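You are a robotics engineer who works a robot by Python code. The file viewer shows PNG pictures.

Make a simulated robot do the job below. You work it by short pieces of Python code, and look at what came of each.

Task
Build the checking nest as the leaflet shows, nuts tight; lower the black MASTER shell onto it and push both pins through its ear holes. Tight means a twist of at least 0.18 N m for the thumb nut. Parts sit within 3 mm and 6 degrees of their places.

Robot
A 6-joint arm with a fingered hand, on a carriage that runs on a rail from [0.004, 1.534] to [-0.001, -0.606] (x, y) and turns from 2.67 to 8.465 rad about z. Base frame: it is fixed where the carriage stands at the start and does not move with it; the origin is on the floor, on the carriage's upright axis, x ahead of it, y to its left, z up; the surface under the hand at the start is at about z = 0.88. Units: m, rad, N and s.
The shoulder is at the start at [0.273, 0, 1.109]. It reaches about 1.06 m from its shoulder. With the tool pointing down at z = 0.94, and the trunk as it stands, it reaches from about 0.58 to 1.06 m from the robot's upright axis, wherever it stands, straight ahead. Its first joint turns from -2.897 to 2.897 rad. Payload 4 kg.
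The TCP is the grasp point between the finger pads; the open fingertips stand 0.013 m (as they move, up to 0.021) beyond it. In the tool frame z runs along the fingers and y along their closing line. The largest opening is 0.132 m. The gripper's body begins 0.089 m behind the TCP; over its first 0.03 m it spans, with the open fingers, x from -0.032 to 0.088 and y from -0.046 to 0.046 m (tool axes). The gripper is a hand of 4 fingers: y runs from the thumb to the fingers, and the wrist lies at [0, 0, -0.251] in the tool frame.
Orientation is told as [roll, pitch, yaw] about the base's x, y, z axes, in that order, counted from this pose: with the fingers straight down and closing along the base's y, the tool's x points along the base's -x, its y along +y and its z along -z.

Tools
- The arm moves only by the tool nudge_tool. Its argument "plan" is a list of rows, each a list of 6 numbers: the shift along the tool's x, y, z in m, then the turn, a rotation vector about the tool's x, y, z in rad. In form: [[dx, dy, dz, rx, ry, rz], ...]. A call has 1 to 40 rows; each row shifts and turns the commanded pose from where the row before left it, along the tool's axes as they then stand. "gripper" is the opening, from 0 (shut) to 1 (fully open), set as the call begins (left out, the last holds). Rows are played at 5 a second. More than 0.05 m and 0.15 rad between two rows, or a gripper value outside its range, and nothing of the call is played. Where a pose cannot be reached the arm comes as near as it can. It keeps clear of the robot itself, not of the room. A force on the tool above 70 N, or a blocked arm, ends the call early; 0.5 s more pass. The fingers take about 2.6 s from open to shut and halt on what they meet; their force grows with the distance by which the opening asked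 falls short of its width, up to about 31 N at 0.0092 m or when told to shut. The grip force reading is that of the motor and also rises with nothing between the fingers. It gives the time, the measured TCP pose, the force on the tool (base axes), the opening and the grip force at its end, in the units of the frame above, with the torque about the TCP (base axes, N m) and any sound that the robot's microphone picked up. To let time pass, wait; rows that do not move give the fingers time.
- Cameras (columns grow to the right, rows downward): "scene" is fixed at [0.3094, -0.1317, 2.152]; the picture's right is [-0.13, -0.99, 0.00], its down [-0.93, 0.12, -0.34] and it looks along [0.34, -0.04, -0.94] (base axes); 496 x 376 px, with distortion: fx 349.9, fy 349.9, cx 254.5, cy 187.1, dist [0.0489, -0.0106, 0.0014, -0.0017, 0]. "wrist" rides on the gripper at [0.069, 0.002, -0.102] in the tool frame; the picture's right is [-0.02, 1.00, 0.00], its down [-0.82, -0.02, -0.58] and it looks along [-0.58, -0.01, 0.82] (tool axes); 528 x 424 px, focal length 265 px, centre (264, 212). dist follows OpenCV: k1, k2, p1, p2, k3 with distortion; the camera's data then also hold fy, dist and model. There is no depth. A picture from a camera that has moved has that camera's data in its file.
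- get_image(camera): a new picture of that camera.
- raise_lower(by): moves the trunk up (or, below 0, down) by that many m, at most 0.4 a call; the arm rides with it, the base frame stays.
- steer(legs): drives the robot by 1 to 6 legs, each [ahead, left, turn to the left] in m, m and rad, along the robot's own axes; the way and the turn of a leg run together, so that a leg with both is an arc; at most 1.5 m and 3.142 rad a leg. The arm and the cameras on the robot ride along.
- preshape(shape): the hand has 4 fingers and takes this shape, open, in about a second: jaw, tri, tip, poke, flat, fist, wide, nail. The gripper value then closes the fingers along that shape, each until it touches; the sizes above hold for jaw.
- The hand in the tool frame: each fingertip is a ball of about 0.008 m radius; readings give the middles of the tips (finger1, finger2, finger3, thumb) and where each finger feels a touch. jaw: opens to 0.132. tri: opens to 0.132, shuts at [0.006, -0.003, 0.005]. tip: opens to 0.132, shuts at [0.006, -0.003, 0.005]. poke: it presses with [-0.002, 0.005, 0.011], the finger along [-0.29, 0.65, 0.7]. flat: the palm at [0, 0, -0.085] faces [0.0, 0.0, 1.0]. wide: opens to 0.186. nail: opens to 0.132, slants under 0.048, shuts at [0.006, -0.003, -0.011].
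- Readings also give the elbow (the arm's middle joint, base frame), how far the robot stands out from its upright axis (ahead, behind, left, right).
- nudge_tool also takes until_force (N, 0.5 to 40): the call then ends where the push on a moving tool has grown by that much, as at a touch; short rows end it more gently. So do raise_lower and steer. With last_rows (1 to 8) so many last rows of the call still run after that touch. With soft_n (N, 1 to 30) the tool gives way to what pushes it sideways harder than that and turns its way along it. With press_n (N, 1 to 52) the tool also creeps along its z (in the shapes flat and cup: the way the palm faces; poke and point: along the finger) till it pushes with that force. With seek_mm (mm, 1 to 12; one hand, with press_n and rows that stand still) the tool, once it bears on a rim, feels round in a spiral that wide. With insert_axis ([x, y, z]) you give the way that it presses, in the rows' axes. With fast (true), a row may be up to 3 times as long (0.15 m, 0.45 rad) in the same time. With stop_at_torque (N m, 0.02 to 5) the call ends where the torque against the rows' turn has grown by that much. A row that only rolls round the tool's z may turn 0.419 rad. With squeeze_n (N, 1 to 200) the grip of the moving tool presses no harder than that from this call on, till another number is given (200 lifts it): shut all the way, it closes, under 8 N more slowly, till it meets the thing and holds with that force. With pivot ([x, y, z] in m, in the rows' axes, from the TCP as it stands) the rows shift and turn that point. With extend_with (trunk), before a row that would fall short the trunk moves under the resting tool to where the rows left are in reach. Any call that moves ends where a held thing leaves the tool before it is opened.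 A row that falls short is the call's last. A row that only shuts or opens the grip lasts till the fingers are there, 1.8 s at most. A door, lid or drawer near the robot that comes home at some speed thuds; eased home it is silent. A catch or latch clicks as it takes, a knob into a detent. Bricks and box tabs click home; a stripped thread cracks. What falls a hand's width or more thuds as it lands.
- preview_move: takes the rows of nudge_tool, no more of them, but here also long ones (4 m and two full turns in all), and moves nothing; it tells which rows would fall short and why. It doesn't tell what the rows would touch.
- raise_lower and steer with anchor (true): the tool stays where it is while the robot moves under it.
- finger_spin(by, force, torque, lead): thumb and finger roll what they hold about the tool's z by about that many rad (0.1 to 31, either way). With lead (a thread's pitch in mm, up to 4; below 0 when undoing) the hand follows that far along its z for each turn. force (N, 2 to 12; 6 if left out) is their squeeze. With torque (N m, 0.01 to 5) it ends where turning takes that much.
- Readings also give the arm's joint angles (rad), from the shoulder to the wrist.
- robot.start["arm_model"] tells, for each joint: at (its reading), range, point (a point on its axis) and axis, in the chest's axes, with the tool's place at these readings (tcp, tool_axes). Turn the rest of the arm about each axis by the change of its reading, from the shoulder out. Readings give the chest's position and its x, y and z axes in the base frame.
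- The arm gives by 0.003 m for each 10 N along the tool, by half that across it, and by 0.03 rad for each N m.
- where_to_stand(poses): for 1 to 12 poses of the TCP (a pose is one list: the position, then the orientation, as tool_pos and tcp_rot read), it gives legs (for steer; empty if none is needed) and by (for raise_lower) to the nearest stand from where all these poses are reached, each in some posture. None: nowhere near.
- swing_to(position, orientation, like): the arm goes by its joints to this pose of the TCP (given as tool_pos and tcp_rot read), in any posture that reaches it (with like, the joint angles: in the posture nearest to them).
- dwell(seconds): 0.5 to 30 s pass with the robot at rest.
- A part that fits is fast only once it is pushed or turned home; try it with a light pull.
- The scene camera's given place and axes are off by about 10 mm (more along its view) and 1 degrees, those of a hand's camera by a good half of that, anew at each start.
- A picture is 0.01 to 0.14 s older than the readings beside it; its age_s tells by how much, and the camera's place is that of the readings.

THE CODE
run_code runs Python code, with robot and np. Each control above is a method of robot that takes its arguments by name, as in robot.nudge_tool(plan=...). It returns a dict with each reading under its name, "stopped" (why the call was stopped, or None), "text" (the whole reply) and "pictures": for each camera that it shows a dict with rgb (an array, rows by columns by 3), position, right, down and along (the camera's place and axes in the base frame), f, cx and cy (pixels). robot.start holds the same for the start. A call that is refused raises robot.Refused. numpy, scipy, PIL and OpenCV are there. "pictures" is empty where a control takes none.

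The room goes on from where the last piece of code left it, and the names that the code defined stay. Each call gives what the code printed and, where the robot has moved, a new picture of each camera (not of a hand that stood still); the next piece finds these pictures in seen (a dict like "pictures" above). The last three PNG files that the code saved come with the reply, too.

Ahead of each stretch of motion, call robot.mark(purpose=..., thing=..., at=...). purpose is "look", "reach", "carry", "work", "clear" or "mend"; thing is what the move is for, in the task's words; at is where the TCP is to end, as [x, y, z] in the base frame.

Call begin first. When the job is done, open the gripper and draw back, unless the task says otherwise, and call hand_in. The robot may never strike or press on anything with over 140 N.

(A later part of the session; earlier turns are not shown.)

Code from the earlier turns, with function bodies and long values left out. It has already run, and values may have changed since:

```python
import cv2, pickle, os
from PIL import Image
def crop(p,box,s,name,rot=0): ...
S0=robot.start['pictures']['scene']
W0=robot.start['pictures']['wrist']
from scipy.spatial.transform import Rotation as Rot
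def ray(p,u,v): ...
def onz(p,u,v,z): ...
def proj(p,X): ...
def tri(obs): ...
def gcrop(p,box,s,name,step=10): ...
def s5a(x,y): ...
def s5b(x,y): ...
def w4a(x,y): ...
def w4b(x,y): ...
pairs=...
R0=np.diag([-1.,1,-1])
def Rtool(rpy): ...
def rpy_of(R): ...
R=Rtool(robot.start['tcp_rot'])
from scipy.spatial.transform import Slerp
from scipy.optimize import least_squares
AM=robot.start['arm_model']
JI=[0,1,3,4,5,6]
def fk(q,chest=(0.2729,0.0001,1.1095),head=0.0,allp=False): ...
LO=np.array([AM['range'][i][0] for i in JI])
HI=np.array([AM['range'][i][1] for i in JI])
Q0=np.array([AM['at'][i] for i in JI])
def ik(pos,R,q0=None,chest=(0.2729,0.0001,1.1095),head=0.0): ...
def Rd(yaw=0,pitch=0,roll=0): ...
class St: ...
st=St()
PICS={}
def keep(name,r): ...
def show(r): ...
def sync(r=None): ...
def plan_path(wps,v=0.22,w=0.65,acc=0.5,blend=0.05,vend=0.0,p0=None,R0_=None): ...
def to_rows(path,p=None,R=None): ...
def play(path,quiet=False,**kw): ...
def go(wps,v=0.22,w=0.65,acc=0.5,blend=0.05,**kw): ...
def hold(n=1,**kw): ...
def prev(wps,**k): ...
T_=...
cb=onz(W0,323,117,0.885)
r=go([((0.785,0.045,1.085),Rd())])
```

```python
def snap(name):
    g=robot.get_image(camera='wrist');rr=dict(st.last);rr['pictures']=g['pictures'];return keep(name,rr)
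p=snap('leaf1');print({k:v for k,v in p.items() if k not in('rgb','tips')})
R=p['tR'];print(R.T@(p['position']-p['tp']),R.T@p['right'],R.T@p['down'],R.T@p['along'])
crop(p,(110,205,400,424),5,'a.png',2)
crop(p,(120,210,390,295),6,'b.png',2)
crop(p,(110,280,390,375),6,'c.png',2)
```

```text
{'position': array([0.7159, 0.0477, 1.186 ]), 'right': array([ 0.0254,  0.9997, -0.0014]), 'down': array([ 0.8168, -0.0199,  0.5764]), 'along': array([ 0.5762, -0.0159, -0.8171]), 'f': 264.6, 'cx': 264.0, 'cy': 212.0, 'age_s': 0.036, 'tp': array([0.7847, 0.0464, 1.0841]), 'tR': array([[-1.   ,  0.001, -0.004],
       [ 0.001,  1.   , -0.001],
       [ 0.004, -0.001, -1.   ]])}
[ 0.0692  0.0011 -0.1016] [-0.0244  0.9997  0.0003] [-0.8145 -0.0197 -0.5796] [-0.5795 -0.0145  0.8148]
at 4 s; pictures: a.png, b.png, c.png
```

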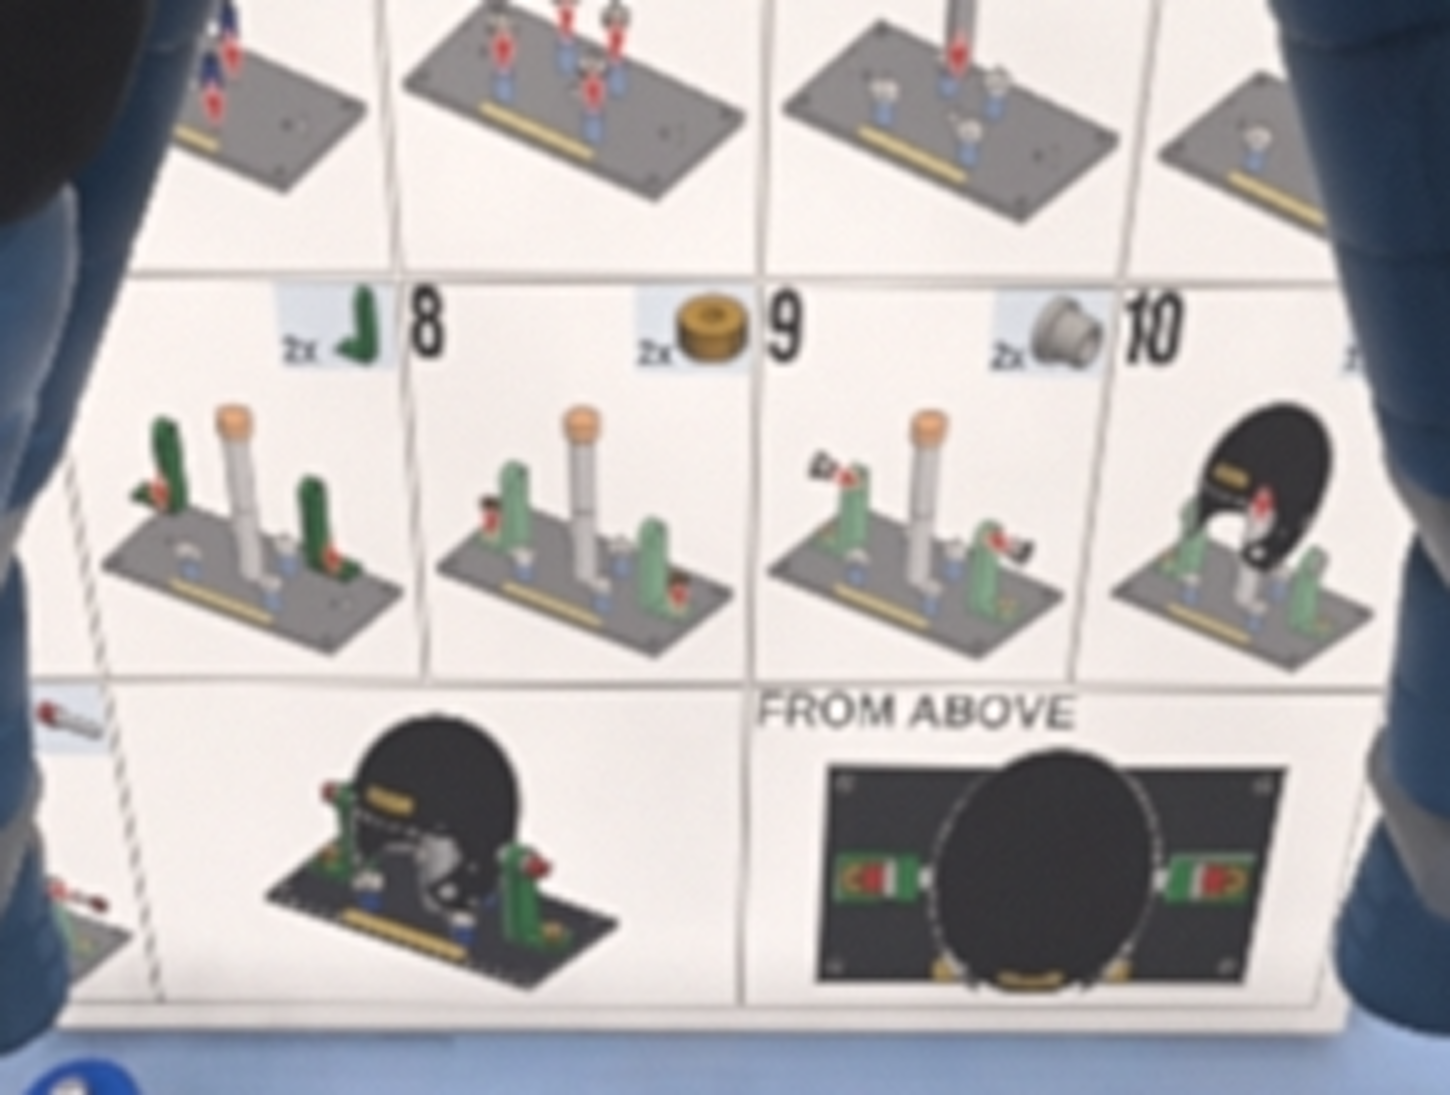

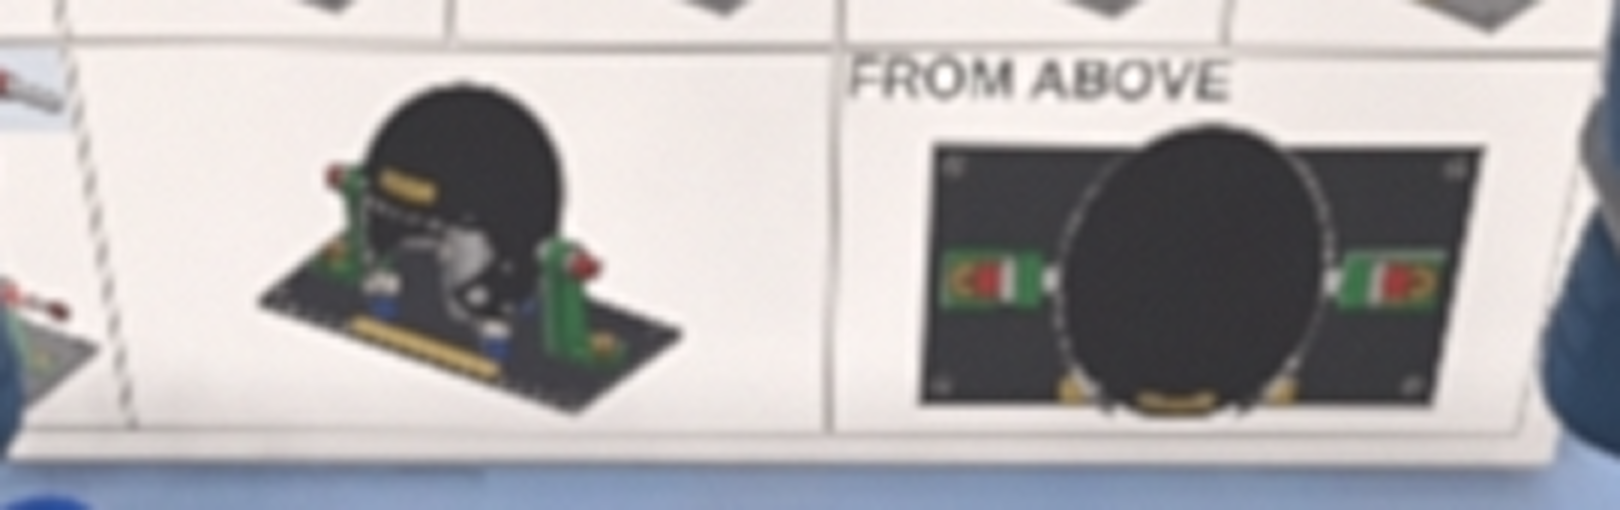

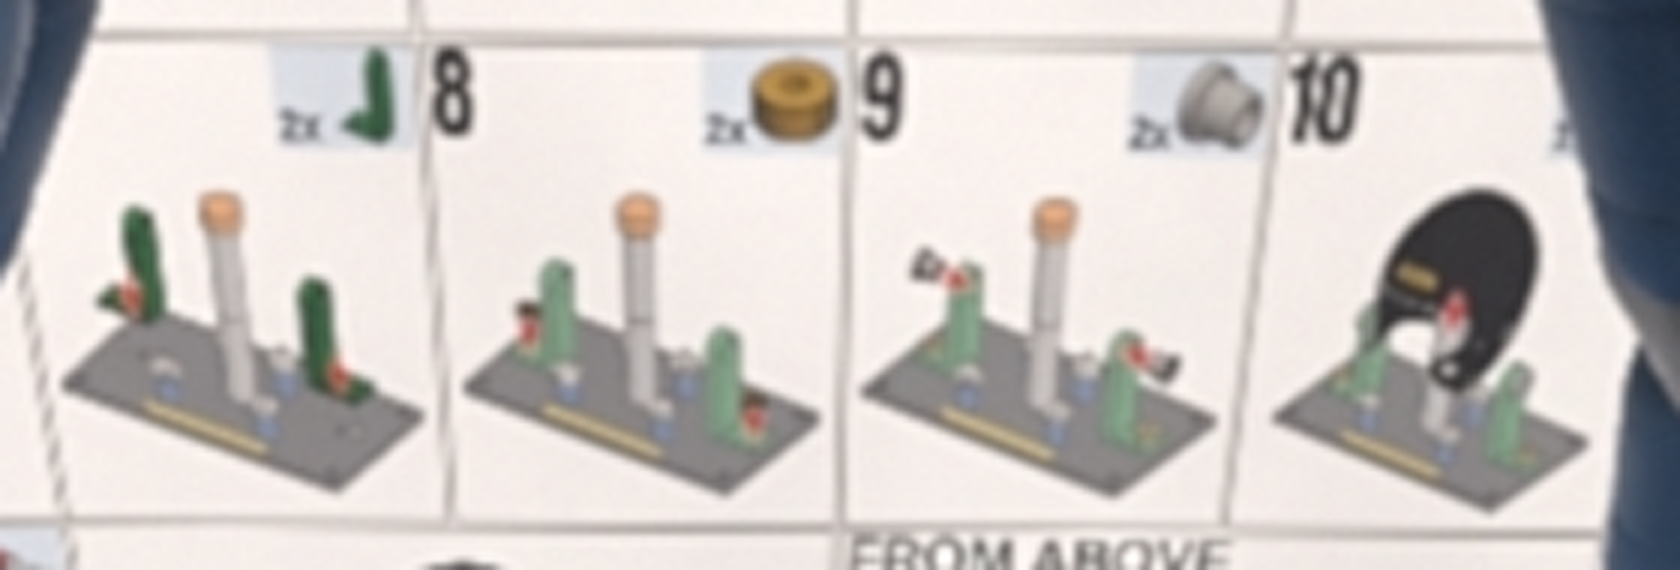

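```python
gcrop(PICS['leaf1'],(0,0,290,230),5,'a.png',20)
gcrop(PICS['low'],(90,0,330,320),4,'b.png',20)
gcrop(PICS['leaf1'],(230,0,528,230),5,'c.png',20)
```

```text
at 4 s; pictures: a.png, b.png, c.png
```

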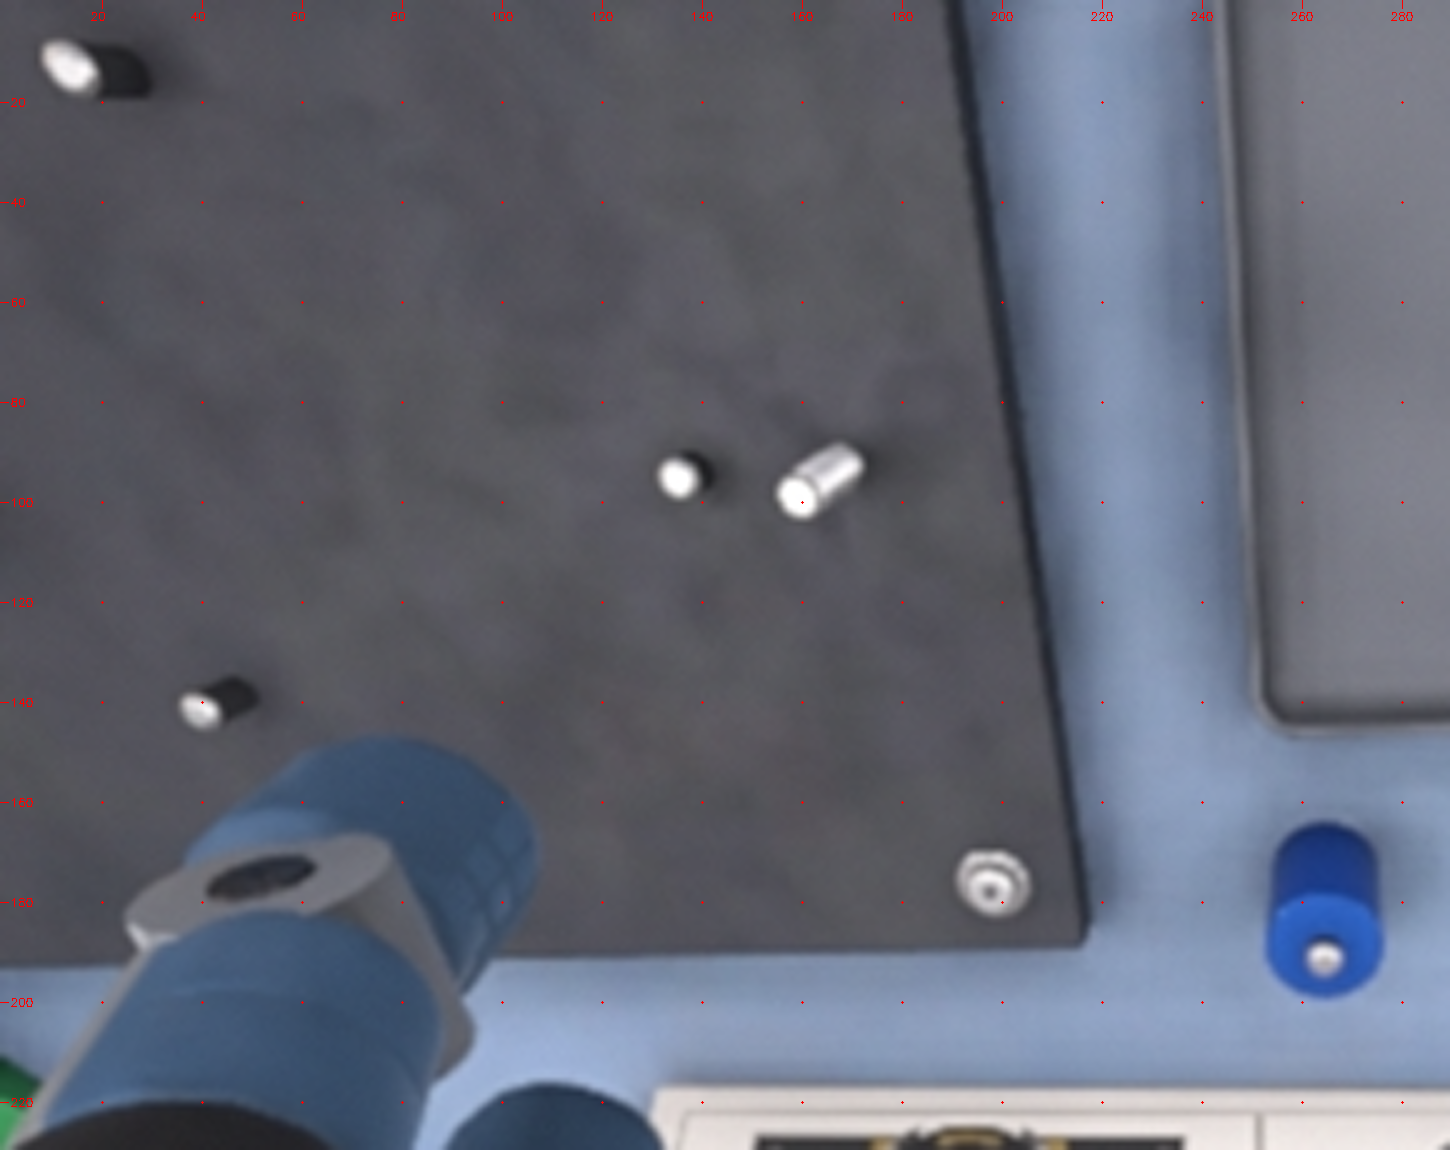

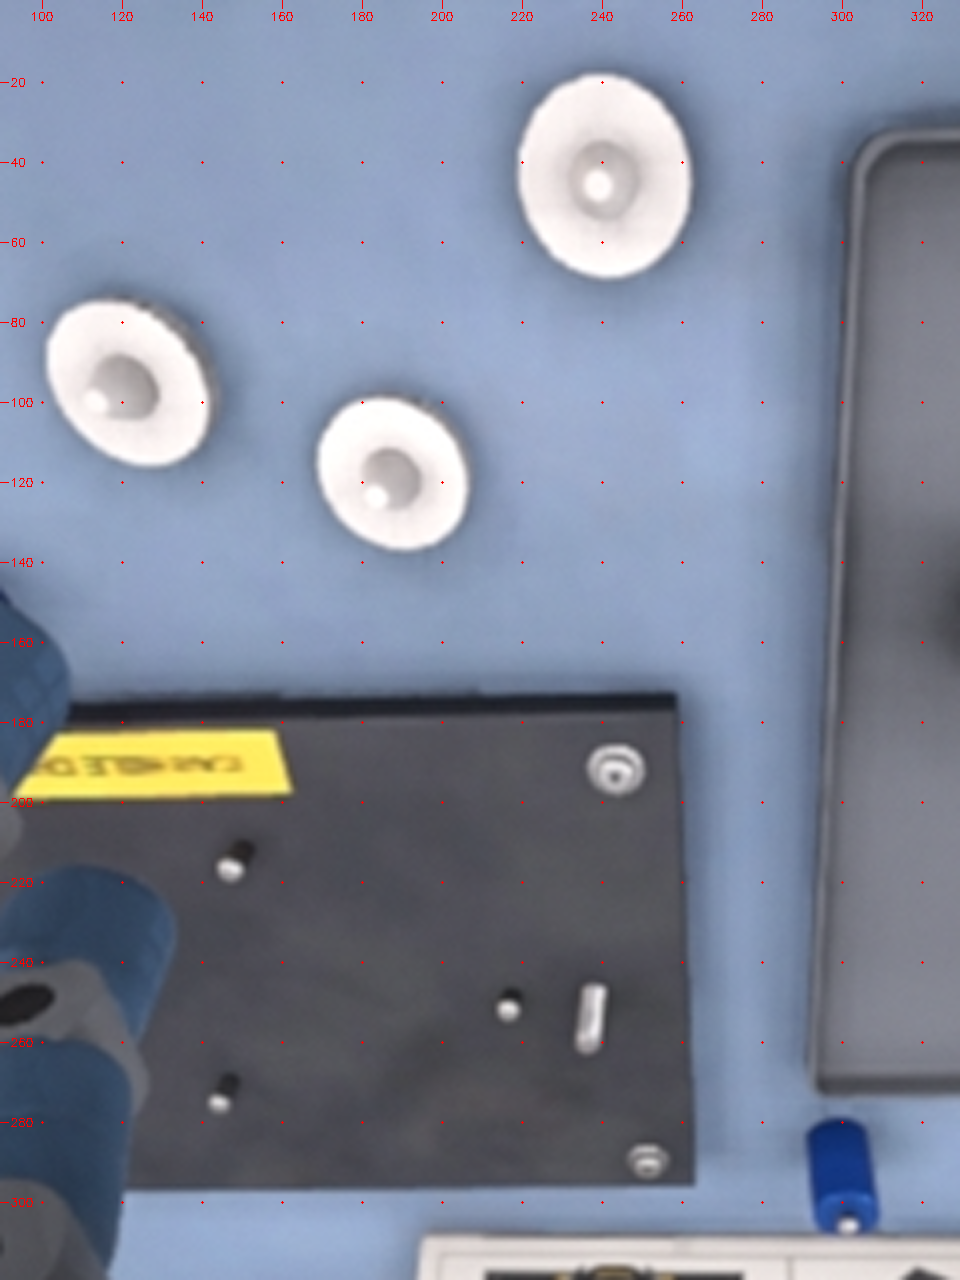

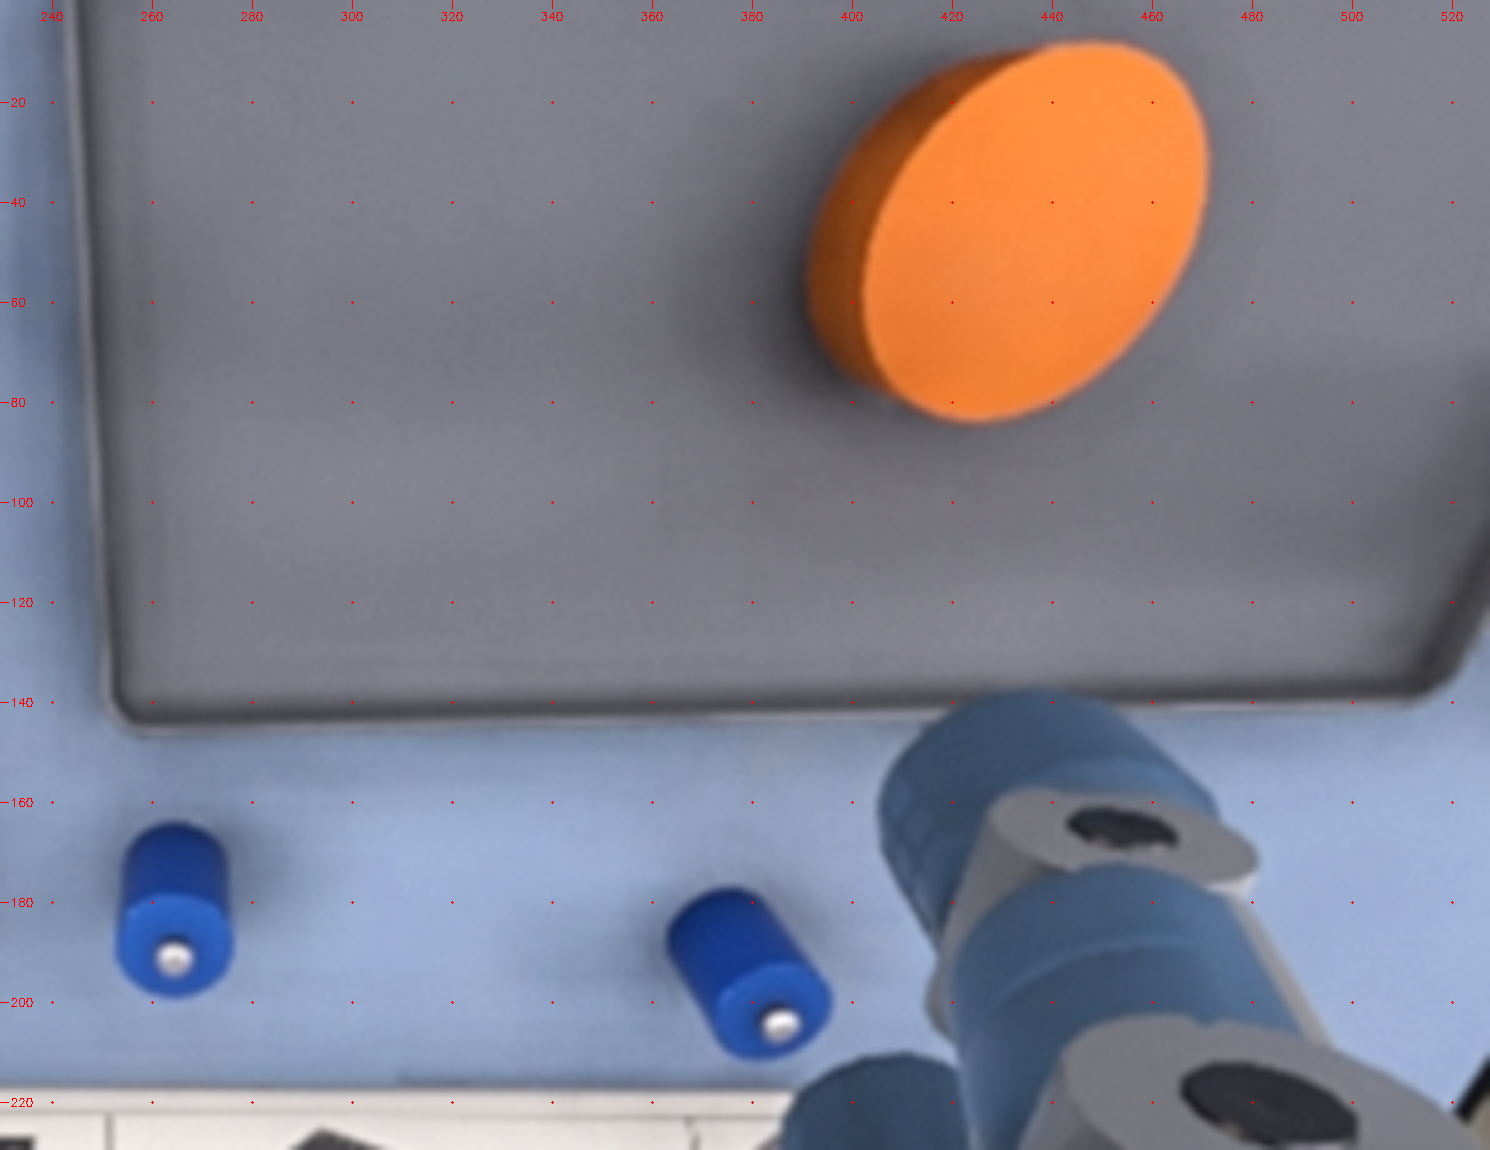

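```python
def cv_(x,y,x0,y0,s): return (x0+x/s-0.5,y0+y/s-0.5)
OBS={}
def ob(pt,pic,uv): OBS.setdefault(pt,{})[pic]=tuple(uv)
for k,(a,b) in pairs.items():
    if k in('screwTL','screwBL','screwBR','centre','pegBackL','pegBackR','pegFrontL','dowelL','studL','riser4top','riser1top','riser2top','riser3top','pad1','pad2','pad3','pad4','orange','leafBR'): ob(k,'start',b)
A=lambda x,y:cv_(x,y,0,0,5);B=lambda x,y:cv_(x,y,90,0,4);C=lambda x,y:cv_(x,y,230,0,5)
ob('screwTL','start',w4a(1020,939));ob('screwBL','start',w4a(999,597));ob('studL','start',w4a(976,814))
for k,xy in dict(pegFrontL=(70,68),pegBackL=(200,711),dowelL=(679,478),studL=(797,497),screwTL=(991,891),riser2top=(1324,958),cornerTL=(1082,945),leafBR=(655,1087)).items(): ob(k,'leaf1',A(*xy))
for k,xy in dict(pegFrontL=(230,868),pegBackL=(219,1103),dowelL=(508,1009),studL=(588,1043),screwTL=(648,1164),screwBL=(615,774),riser2top=(848,1225),cornerTL=(695,1185),leafBR=(423,1235),pad2=(376,495),pad3=(95,401),pad4=(598,184),label1=(276,730),label2=(293,793)).items(): ob(k,'low',B(*xy))
for k,xy in dict(riser1top=(780,1024)).items(): ob(k,'leaf1',C(*xy))
for k,xy in dict(cornerTL=(1058,961),label1=(750,562),label2=(761,616)).items(): ob(k,'start',w4a(*xy))
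del OBS['orange']
def camR(p): return np.stack([p['right'],p['down'],p['along']],1)
st.mount=np.zeros(6); PD={}; PTS={}
def cam(name,m=None,d=None):
    p=PICS[name] if isinstance(name,str) else name
    m=st.mount if m is None else m
    d=(PD.get(name,np.zeros(6)) if isinstance(name,str) else np.zeros(6)) if d is None else d
    R=camR(p);U,_,Vt=np.linalg.svd(R);R=U@Vt
    pos=p['position']+R@m[3:6]+d[3:];R=Rot.from_rotvec(d[:3]).as_matrix()@R@Rot.from_rotvec(m[:3]).as_matrix()
    return dict(rgb=p['rgb'],position=pos,right=R[:,0],down=R[:,1],along=R[:,2],f=p['f'],cx=p['cx']-0.5,cy=p['cy']-0.5)
EXTRA=[]
def ba(verbose=True,sp=0.0003,sr=0.0007):
    names=[k for k in OBS if len(OBS[k])>=2];pics=sorted({q for k in names for q in OBS[k]})
    X0=[tri([(cam(q),*uv) for q,uv in OBS[k].items()])[0] for k in names]
    x0=np.r_[st.mount,np.zeros(6*len(pics)),np.ravel(X0)]
    def f(x,det=False):
        m=x[:6];D=x[6:6+6*len(pics)].reshape(-1,6);X=x[6+6*len(pics):].reshape(-1,3)
        cs={q:cam(q,m,D[i]) for i,q in enumerate(pics)};res=[];dd={}
        for k,Xk in zip(names,X):
            for q,uv in OBS[k].items():
                e=proj(cs[q],Xk)[0]-uv;res+=list(e/0.35);dd[k,q]=e
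        if det: return dd
        res+=list(m[:3]/0.012)+list(m[3:]/0.005)+list((D/np.r_[[sr]*3,[sp]*3]).ravel())
        for g in EXTRA: res+=list(g(m,dict(zip(names,X))))
        return np.array(res)
    s=least_squares(f,x0,loss='soft_l1',x_scale=0.001)
    st.mount=s.x[:6]
    for i,q in enumerate(pics): PD[q]=s.x[6+6*i:12+6*i]
    for k,X in zip(names,s.x[6+6*len(pics):].reshape(-1,3)): PTS[k]=X
    dd=f(s.x,True)
    if verbose:
        cov=np.linalg.inv(s.jac.T@s.jac)
        print('mount',st.mount,'sd',np.sqrt(np.diag(cov))[:6],'rms',np.sqrt(np.mean(np.square(list(dd.values())))))
        for k in names: print(k,PTS[k],len(OBS[k]),round(max(np.abs(dd[k,q]).max() for q in OBS[k]),2))
ba()
p=PICS['leaf1'];c=cam('leaf1')
tipsW=p['tp']+p['tips']@p['tR'].T
print(proj(c,tipsW))
im=cv2.resize(p['rgb'],None,fx=3,fy=3,interpolation=cv2.INTER_CUBIC).copy()
def sph(c,X,r,n=40):
    d=X-c['position'];L=np.linalg.norm(d);d=d/L;a=np.cross(d,[0.3,1,0.1]);a/=np.linalg.norm(a);b=np.cross(d,a);t=np.linspace(0,2*np.pi,n,endpoint=False)
    rr=r*np.sqrt(1-(r/L)**2);cc=X-d*r*r/L
    return proj(c,cc+rr*(np.outer(np.cos(t),a)+np.outer(np.sin(t),b)))
for X in tipsW:
    for r_ in (0.008,0.011):
        for u,v in sph(c,X,r_): cv2.circle(im,(int((u+.5)*3),int((v+.5)*3)),1,(255,255,0),-1)
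Image.fromarray(im[300:1000]).save('a.png')
```

```text
mount [-0.003  -0.0032  0.0071  0.     -0.0001 -0.0001] sd [0.0034 0.0034 0.0044 0.005  0.005  0.005 ] rms 0.15418091474083387
screwTL [ 0.8648 -0.0367  0.9012] 3 0.49
screwBL [ 0.6727 -0.0352  0.9054] 2 0.02
pegBackL [ 0.8115 -0.1972  0.91  ] 3 0.24
pegFrontL [ 0.7016 -0.1615  0.909 ] 3 0.22
dowelL [ 0.769  -0.0809  0.9067] 3 0.29
studL [ 0.7694 -0.0512  0.9244] 3 0.37
riser1top [0.8924 0.1845 0.9291] 2 0.07
riser2top [0.8702 0.0435 0.9283] 3 0.18
pad2 [ 0.582  -0.087   0.9183] 2 0.07
pad3 [ 0.5574 -0.1473  0.9213] 2 0.16
pad4 [ 0.5183 -0.026   0.9194] 2 0.15
leafBR [ 0.9307 -0.1461  0.8875] 3 0.36
cornerTL [ 0.8818 -0.0174  0.8992] 3 0.21
label1 [ 0.6556 -0.137   0.9022] 2 0.26
label2 [ 0.6799 -0.1384  0.8999] 2 0.15
[[434.2333 159.5294]
 [411.0406 225.6428]
 [125.5412 231.685 ]
 [ 97.1409 170.5741]]
at 4 s; pictures: a.png
```

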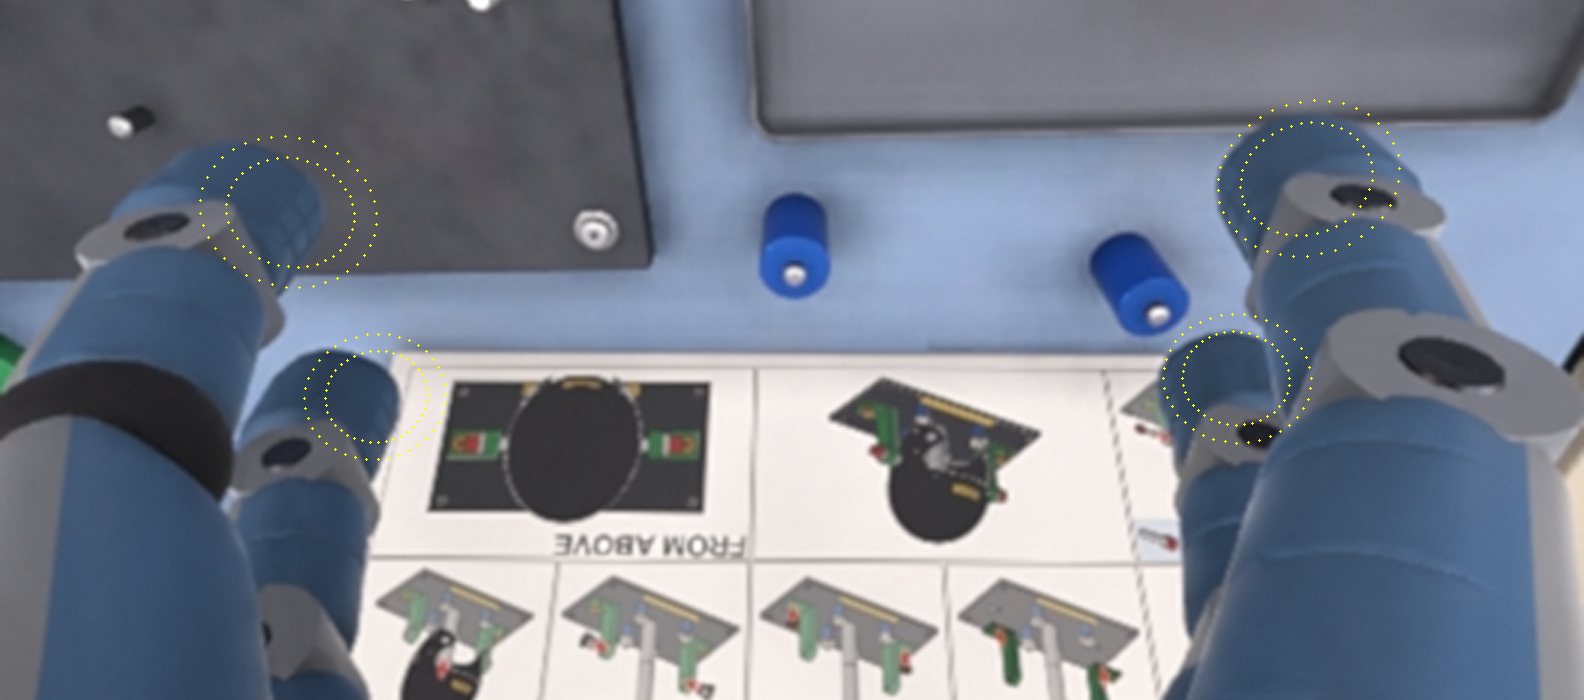

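```python
from scipy.ndimage import map_coordinates, gaussian_filter
def mount_nom():
    t=np.mean([p['tR'].T@(p['position']-p['tp']) for p in PICS.values()]+[np.array([.069,.002,-.102])]*2,0)
    Rm=Rot.from_matrix(np.array([p['tR'].T@camR(p) for p in PICS.values()])).mean().as_matrix()
    return t,Rm
st.Mt,st.MR=mount_nom();print(st.Mt,st.MR)
def toolcam(m=None,rgb=None):
    m=st.mount if m is None else m
    R=st.MR@Rot.from_rotvec(m[:3]).as_matrix()
    return dict(position=st.Mt+st.MR@m[3:6],right=R[:,0],down=R[:,1],along=R[:,2],f=264.6,cx=263.5,cy=211.5,rgb=rgb)
def toolpose(name):
    p=PICS[name];R=camR(p);U,_,Vt=np.linalg.svd(R);R=U@Vt;d=PD.get(name,np.zeros(6))
    R=Rot.from_rotvec(d[:3]).as_matrix()@R@st.MR.T
    return p['position']+d[3:]-R@st.Mt,R
def edges(rgb,P,N,w=3.0,sig=0.6,thr=4):
    a=gaussian_filter(rgb.astype(float),(sig,sig,0));ts=np.arange(-w,w+.01,0.25);out=[];ok=[]
    for p,n in zip(P,N):
        q=p+np.outer(ts,n)
        v=np.stack([map_coordinates(a[...,k],[q[:,1],q[:,0]],order=1,mode='nearest') for k in range(3)],1)
        g=np.linalg.norm(v[4:]-v[:-4],axis=1);i=int(np.argmax(g))
        lo=max(i-4,0);hi=min(i+5,len(g));ww=np.clip(g[lo:hi]-0.7*g[i],0,None)
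        t=(ts[2:-2][lo:hi]*ww).sum()/max(ww.sum(),1e-9)
        out.append(p+t*n);ok.append(g[i]>thr and 0<i<len(g)-1 and 1<p[0]<rgb.shape[1]-2 and 1<p[1]<rgb.shape[0]-2)
    return np.array(out),np.array(ok)
# hand-picked outline points of the four tips (picture leaf1, x3 crop offset 300)
O=lambda x,y:(x/3-.5,(y+300)/3-.5)
outl={0:[(1300,115),(1270,122),(1245,140),(1225,162),(1217,188),(1222,212)],1:[(1235,331),(1205,334),(1180,347),(1164,367),(1160,385)],
      2:[(335,350),(360,353),(382,364),(396,383),(399,402)],3:[(235,142),(265,148),(295,165),(314,187),(323,212),(318,236)]}
TIP=np.array([[.018,.074,.005],[-.018,.074,.005],[-.018,-.074,.005],[.018,-.074,.005]])
OUT={}
for i,l in outl.items():
    P=np.array([O(*q) for q in l]);c0=proj(toolcam(),TIP[i])[0]-[9,0];N=P-c0;N/=np.linalg.norm(N,axis=1)[:,None]
    OUT[i]=edges(PICS['leaf1']['rgb'],P,N,2.5)[0]
def dist_ray(c,uv,X):
    o,d=ray(c,*uv);return np.linalg.norm(np.cross(X-o,d))
def f(x):
    m=np.r_[st.mount[:3],x[:3]];c=toolcam(m)
    r=[(dist_ray(c,uv,TIP[i])-x[3])/0.0004 for i in OUT for uv in OUT[i]]
    a,b,z=x[4:7]
    for X,uv in (((a+.018,b,z),(453.9,165.1)),((a+.018,-b,z),(51.5,174.9)),((a-.018,-b,z),(95,250.5))): r+=list((proj(c,np.array(X))[0]-uv)/0.5)
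    return np.array(r+list(x[:3]/0.005))
s=least_squares(f,[0,0,0,.009,.009,.07,-.02],x_scale=.001);print(s.x,st.MR@s.x[:3],s.fun.round(1))
```

```text
[ 0.0692  0.002  -0.1016] [[-0.0241 -0.8153 -0.5785]
 [ 0.9997 -0.0194 -0.0143]
 [ 0.0004 -0.5787  0.8156]]
[ 0.0036 -0.0016  0.0058  0.0101  0.0082  0.0688 -0.014 ] [-0.0021  0.0035  0.0056] [-0.6  0.9 -0.3 -0.1 -0.2 -0.3 -1.2 -2.1 -1.8 -0.5  0.1  0.5 -0.   0.6  1.1  0.1  1.   1.1  0.7  1.2 -0.2 -0.2  1.  -2.5  2.1  1.5 -1.2  1.2  0.7 -0.3  1.2]
at 4 s; pictures: none, as the robot has not moved
```

```python
def ex_fingers(m,X):
    c=toolcam(m);r=list((st.MR@m[3:6]-[-.0021,.0035,.0056])/[.0015,.003,.0015])
    # near screws: mirror images about y=0
    o1,d1=ray(c,453.9,165.1);o2,d2=ray(c,51.5,174.9)
    X1=o1+d1*(-0.014-o1[2])/d1[2];X2=o2+d2*(-0.014-o2[2])/d2[2]
    return r+[(X1[1]+X2[1])/0.0006,(X1[0]-X2[0])/0.0008]
EXTRA[:]=[ex_fingers];ba()
def circ(C,r,n=36,ax=(0,0,1),a0=0,a1=360):
    ax=np.array(ax,float);ax/=np.linalg.norm(ax)
    e1=np.array([1.,0,0]) if abs(ax[0])<.9 else np.array([0,1.,0]);e1=e1-ax*(e1@ax);e1/=np.linalg.norm(e1);e2=np.cross(ax,e1)
    t=np.radians(np.linspace(a0,a1,n,endpoint=(a1-a0)<360))
    return np.array(C)+r*(np.outer(np.cos(t),e1)+np.outer(np.sin(t),e2))
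def fitcirc(cams,C,r,fixz=False,fixr=False,arcs=None,w=3.0,ax=(0,0,1),it=3,thr=4,verbose=True):
    C=np.array(C,float);ax=np.array(ax,float);ax/=np.linalg.norm(ax);C0=C.copy();r0=r
    for k in range(it):
        data=[]
        for j,c in enumerate(cams):
            al=[(0,360)] if arcs is None or arcs[j] is None else arcs[j]
            for a0,a1 in al:
                n=max(4,int((a1-a0)/8))
                P=proj(c,circ(C,r,n,ax,a0,a1));P2=proj(c,circ(C,r,n,ax,a0+1,a1+1));T=P2-P;N=np.c_[T[:,1],-T[:,0]];N/=np.linalg.norm(N,axis=1)[:,None]
                E,ok=edges(c['rgb'],P,N,w if k==0 else min(w,2.0),thr=thr);data.append((c,a0,a1,n,E,N,ok))
        def f(x):
            res=[((proj(c,circ(x[:3],x[3],n,ax,a0,a1))-E)*N).sum(1)[ok] for c,a0,a1,n,E,N,ok in data]
            return np.r_[np.concatenate(res),((x[:3]-C0)@ax)*(1e5 if fixz else 1),(x[3]-r0)*(1e5 if fixr else 1)]
        s=least_squares(f,np.r_[C,r],loss='cauchy',f_scale=0.4,x_scale=.001);C,r=s.x[:3],s.x[3]
    if verbose: print('circle',C,'dia',round(2*r,4),'med',np.median(np.abs(s.fun)).round(2),'n',len(s.fun))
    return C,r
def overlay(c,sets,name,box=None,s=5,pad=25):
    UV=[proj(c,X) for X in sets];a=np.concatenate(UV)
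    if box is None: box=(int(max(0,a[:,0].min()-pad)),int(max(0,a[:,1].min()-pad)),int(min(c['rgb'].shape[1],a[:,0].max()+pad)),int(min(c['rgb'].shape[0],a[:,1].max()+pad)))
    x0,y0,x1,y1=box
    im=cv2.resize(np.ascontiguousarray(c['rgb'][y0:y1,x0:x1]),None,fx=s,fy=s,interpolation=cv2.INTER_CUBIC).copy()
    cols=[(255,255,0),(255,0,0),(0,255,0),(255,0,255),(0,255,255)]
    for i,uv in enumerate(UV):
        for u,v in uv: cv2.circle(im,(int(round((u-x0+.5)*s-.5)),int(round((v-y0+.5)*s-.5))),1,cols[i%5],-1)
    if name: Image.fromarray(im).save(name);print(name,'box',box,'s',s)
    return im
t=PTS['riser2top'];c=cam('leaf1')
Ct,rr=fitcirc([c,cam('start')],t-[0,0,.008],.013)
for z in (0.88,0.884): print(onz(c,*A(1324,822),z)+[0.013,0,0])
overlay(c,[circ(Ct,rr),circ([t[0],t[1],.882],rr),circ(t,.003)],'a.png',s=10,pad=12)
```

```text
mount [-0.0036 -0.0034  0.0055  0.0038 -0.0015  0.0054] sd [0.0033 0.0033 0.0038 0.0006 0.0015 0.0015] rms 0.15597867176838598
screwTL [ 0.8671 -0.033   0.8962] 3 0.49
screwBL [ 0.6751 -0.0317  0.9001] 2 0.0
pegBackL [ 0.814  -0.1935  0.9051] 3 0.25
pegFrontL [ 0.7041 -0.158   0.904 ] 3 0.21
dowelL [ 0.7714 -0.0773  0.9017] 3 0.29
studL [ 0.7717 -0.0477  0.9194] 3 0.37
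riser1top [0.8944 0.1882 0.9238] 2 0.09
riser2top [0.8723 0.0472 0.9233] 3 0.18
pad2 [ 0.5845 -0.0837  0.9127] 2 0.07
pad3 [ 0.5599 -0.144   0.9159] 2 0.17
pad4 [ 0.5207 -0.0229  0.9116] 2 0.15
leafBR [ 0.933  -0.1423  0.8827] 3 0.35
cornerTL [ 0.884  -0.0137  0.8942] 3 0.21
label1 [ 0.6582 -0.1336  0.897 ] 2 0.26
label2 [ 0.6824 -0.1349  0.8947] 2 0.15
circle [0.8733 0.0473 0.9167] dia 0.0276 med 0.15 n 81
[0.8722 0.0477 0.88  ]
[0.8704 0.0477 0.884 ]
a.png box (240, 152, 288, 210) s 10
at 4 s; pictures: a.png
```

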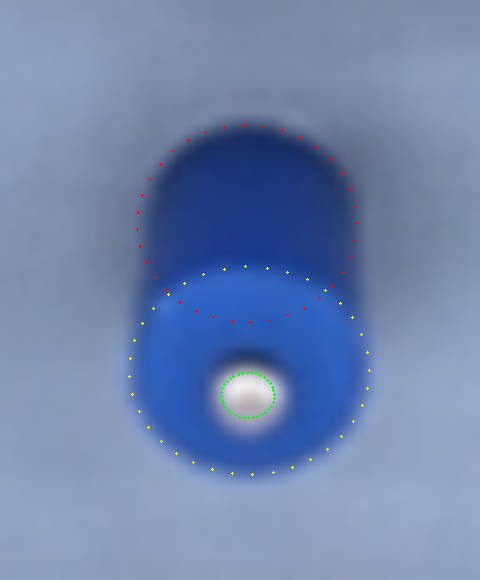

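```python
robot.mark(purpose='reach',thing='blue riser',at=[0.873,0.047,0.908])
r=go([((0.86,0.047,1.01),Rd()),((0.873,0.047,0.96),Rd())],gripper=0.3,v=0.15)
p=snap('r2h');print(r['fingertips'],toolpose('r2h')[0],rpy_of(toolpose('r2h')[1]),st.cp)
c=cam('r2h');tp,tR=toolpose('r2h')
overlay(c,[circ(Ct,rr),circ([Ct[0],Ct[1],.881],rr),circ(t,.003)]+[np.array([tp+tR@x]) for x in p['tips']],'a.png',s=6,pad=35)
```

```text
t 6.2 pos [0.872, 0.0475, 0.9594] rot [-0.001, 0.002, 0.001] F [0.2, 0.8, -0.6] T [0.01, -0.03, 0.0] w 0.0446 gf 0.2 stop None
    joints allow a turn about the tool's z of: [4.363, -1.396]
[[0.0176, 0.0286, 0.0052], [-0.0181, 0.0283, 0.0053], [-0.0182, -0.0288, 0.0063], [0.0175, -0.0327, 0.0064]] [0.8714 0.0476 0.9597] [-0.001   0.0038  0.0003] [0.873 0.047 0.96 ]
a.png box (142, 90, 356, 267) s 6
at 6 s; pictures: scene, wrist, a.png
```

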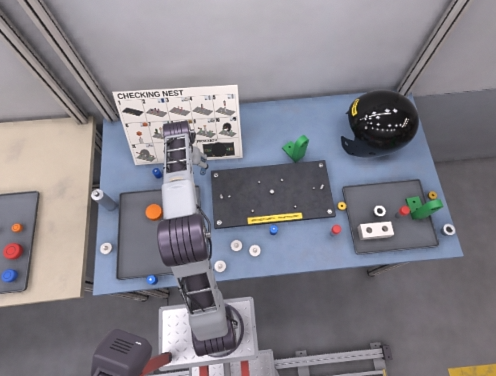

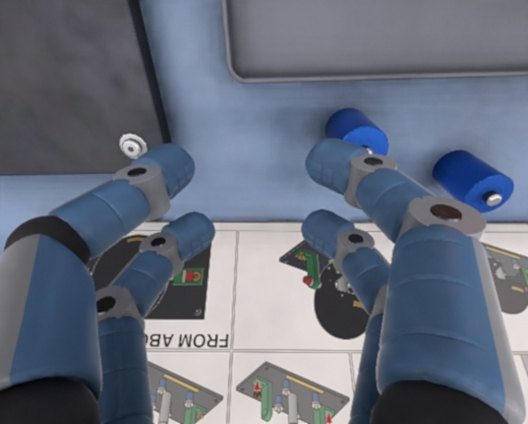

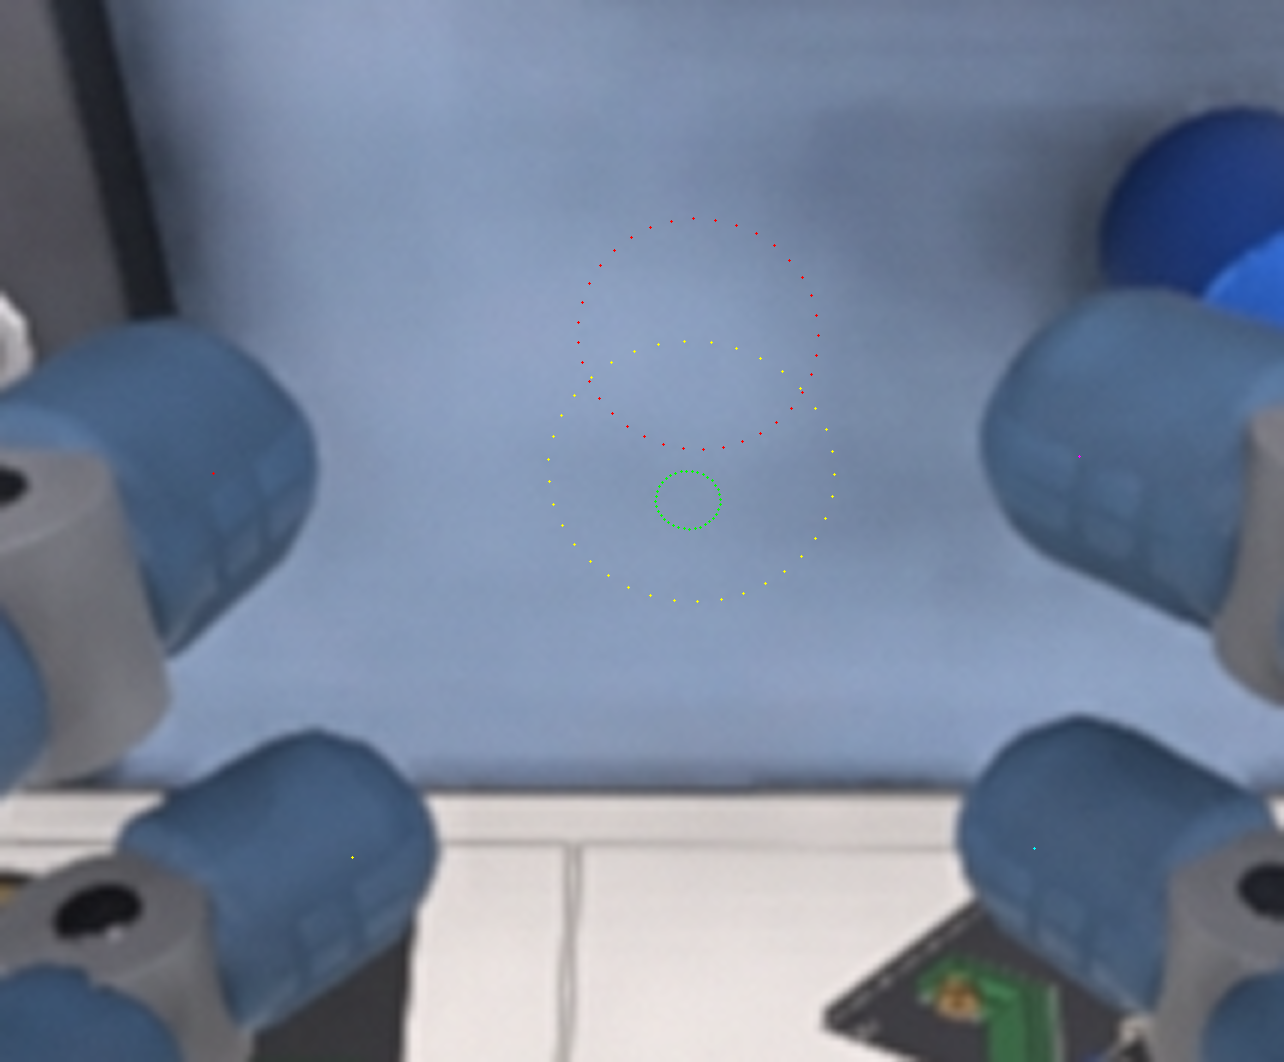

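```python
for k in ('screwTL','cornerTL','riser1top','riser2top','leafBR'): print(k,proj(c,PTS[k]))
gcrop(c,(290,80,528,240),6,'a.png',20)
S1=seen['scene']
d=np.abs(S1['rgb'].astype(int)-S0['rgb']).max(2)
Image.fromarray(np.hstack([cv2.resize(S1['rgb'][70:310,80:480],None,fx=2,fy=2),cv2.resize(np.dstack([np.clip(d*3,0,255).astype(np.uint8)]*3)[70:310,80:480],None,fx=2,fy=2)])).save('b.png')
print(st.last['text'])
```

```text
screwTL [[130.7874 149.2854]]
cornerTL [[168.2858 171.1854]]
riser1top [[494.6392 200.4037]]
riser2top [[256.1933 172.8981]]
leafBR [[ 32.4238 222.4261]]
clock: 6.2
tool_pos: [0.872, 0.0475, 0.9594]
tcp_rot: [-0.001, 0.002, 0.001]
contact_force: [0.2, 0.8, -0.6]
torque: [0.01, -0.03, 0.0]
grip_width: 0.0446
finger_force: 0.2
shape: jaw
fingertips: [[0.0176, 0.0286, 0.0052], [-0.0181, 0.0283, 0.0053], [-0.0182, -0.0288, 0.0063], [0.0175, -0.0327, 0.0064]]
joint angles: [-0.086, 0.403, 0.0, 1.621, -0.002, 1.121, -1.485]
elbow: [0.5193, 0.0164, 1.3418]
joints allow a turn about the tool's z of: [4.363, -1.396]
trunk travel left (down, up): [-0.28, 0.348]
robot x, y, heading: [-0.002, 0.0012, -0.001]
stands out: [0.92, 0.3, 1.764, 0.837]
chest position: [0.3158, 0.0007, 0.9648]
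chest axes: [[1.0, 0.0, 0.0], [0.0, 1.0, 0.0], [0.0, 0.0, 1.0]]
at 6 s; pictures: a.png, b.png
```

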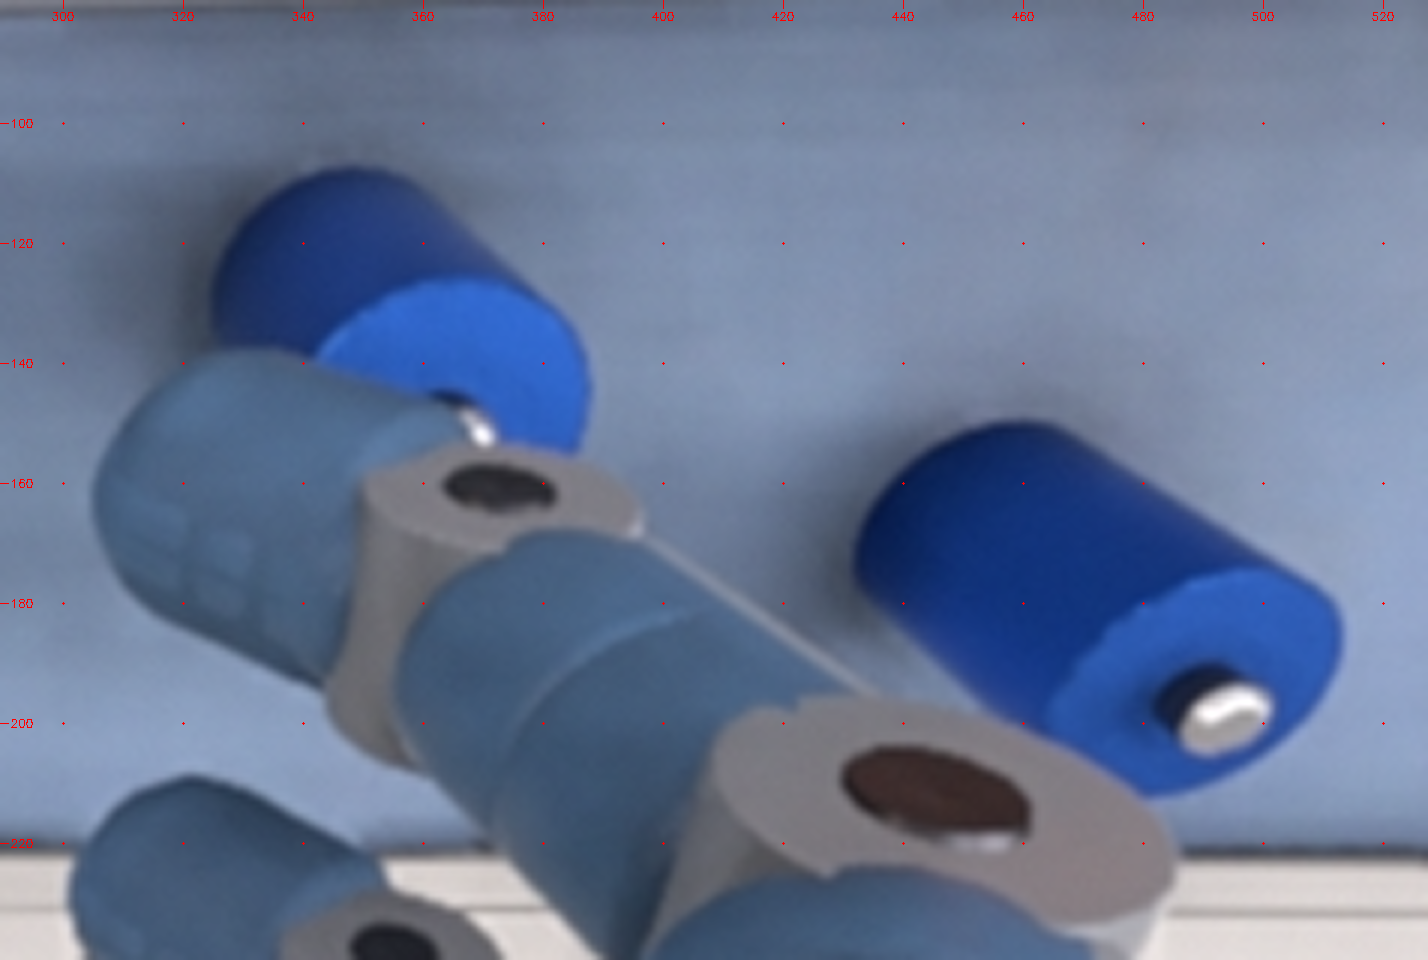

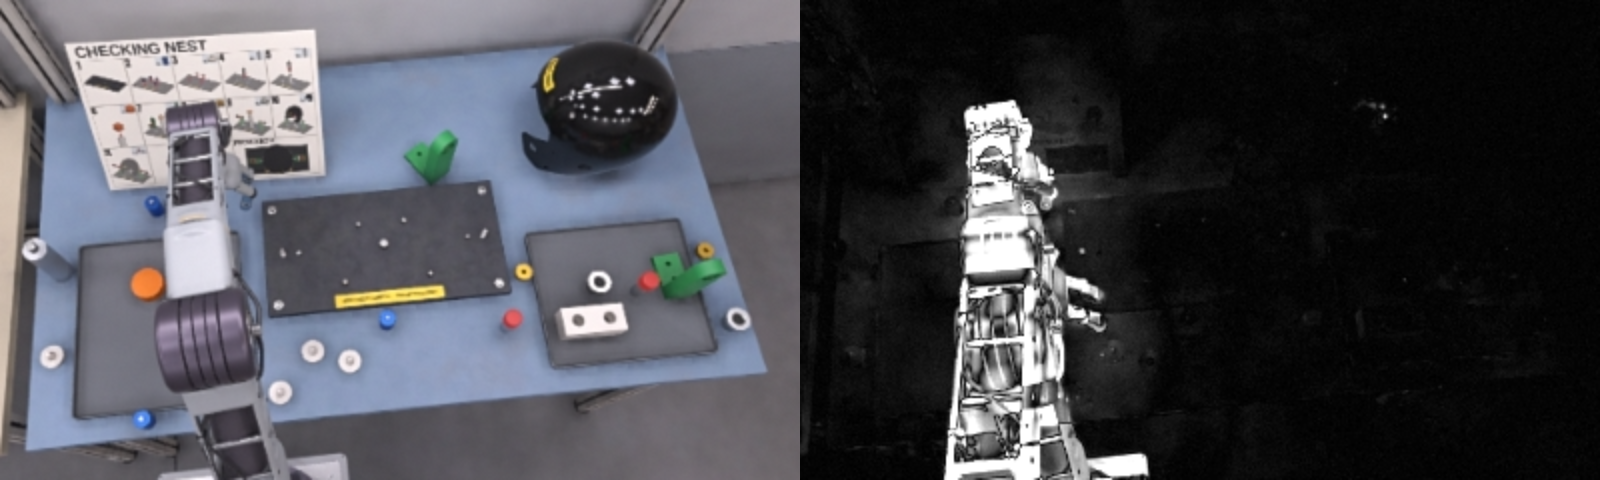

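```python
p=snap('r2h2')
ob('screwTL','r2h2',(132,147.5));ob('riser1top','r2h2',cv_(1224,714,290,80,6))
gcrop(p,(100,120,180,190),10,'b.png',10)
c=cam('r2h2')
X=onz(c,365,144,.9167);print(X)
arc=[(110,260)]
Ct2,rr2=fitcirc([c],X,.014,fixz=True,fixr=True,arcs=[[(80,230)]],w=4)
Cb2,_=fitcirc([c],[X[0],X[1],.881],.014,fixz=True,fixr=True,arcs=[[(170,290)]],w=4)
X1=onz(c,489,193,.9167)
Ct1,rr1=fitcirc([c,cam('leaf1')],X1,.014,w=4)
overlay(c,[circ(Ct2,.014),circ(Cb2,.014),circ(Ct1,rr1),circ([Ct1[0],Ct1[1],.881],rr1)],'a.png',s=6,pad=12)
```

```text
[0.8599 0.1072 0.9167]
circle [0.8605 0.106  0.9167] dia 0.028 med 0.16 n 7
circle [0.8633 0.106  0.881 ] dia 0.028 med 0.08 n 17
circle [0.8949 0.1888 0.9172] dia 0.0278 med 0.35 n 79
a.png box (312, 95, 525, 225) s 6
at 6 s; pictures: b.png, a.png
```

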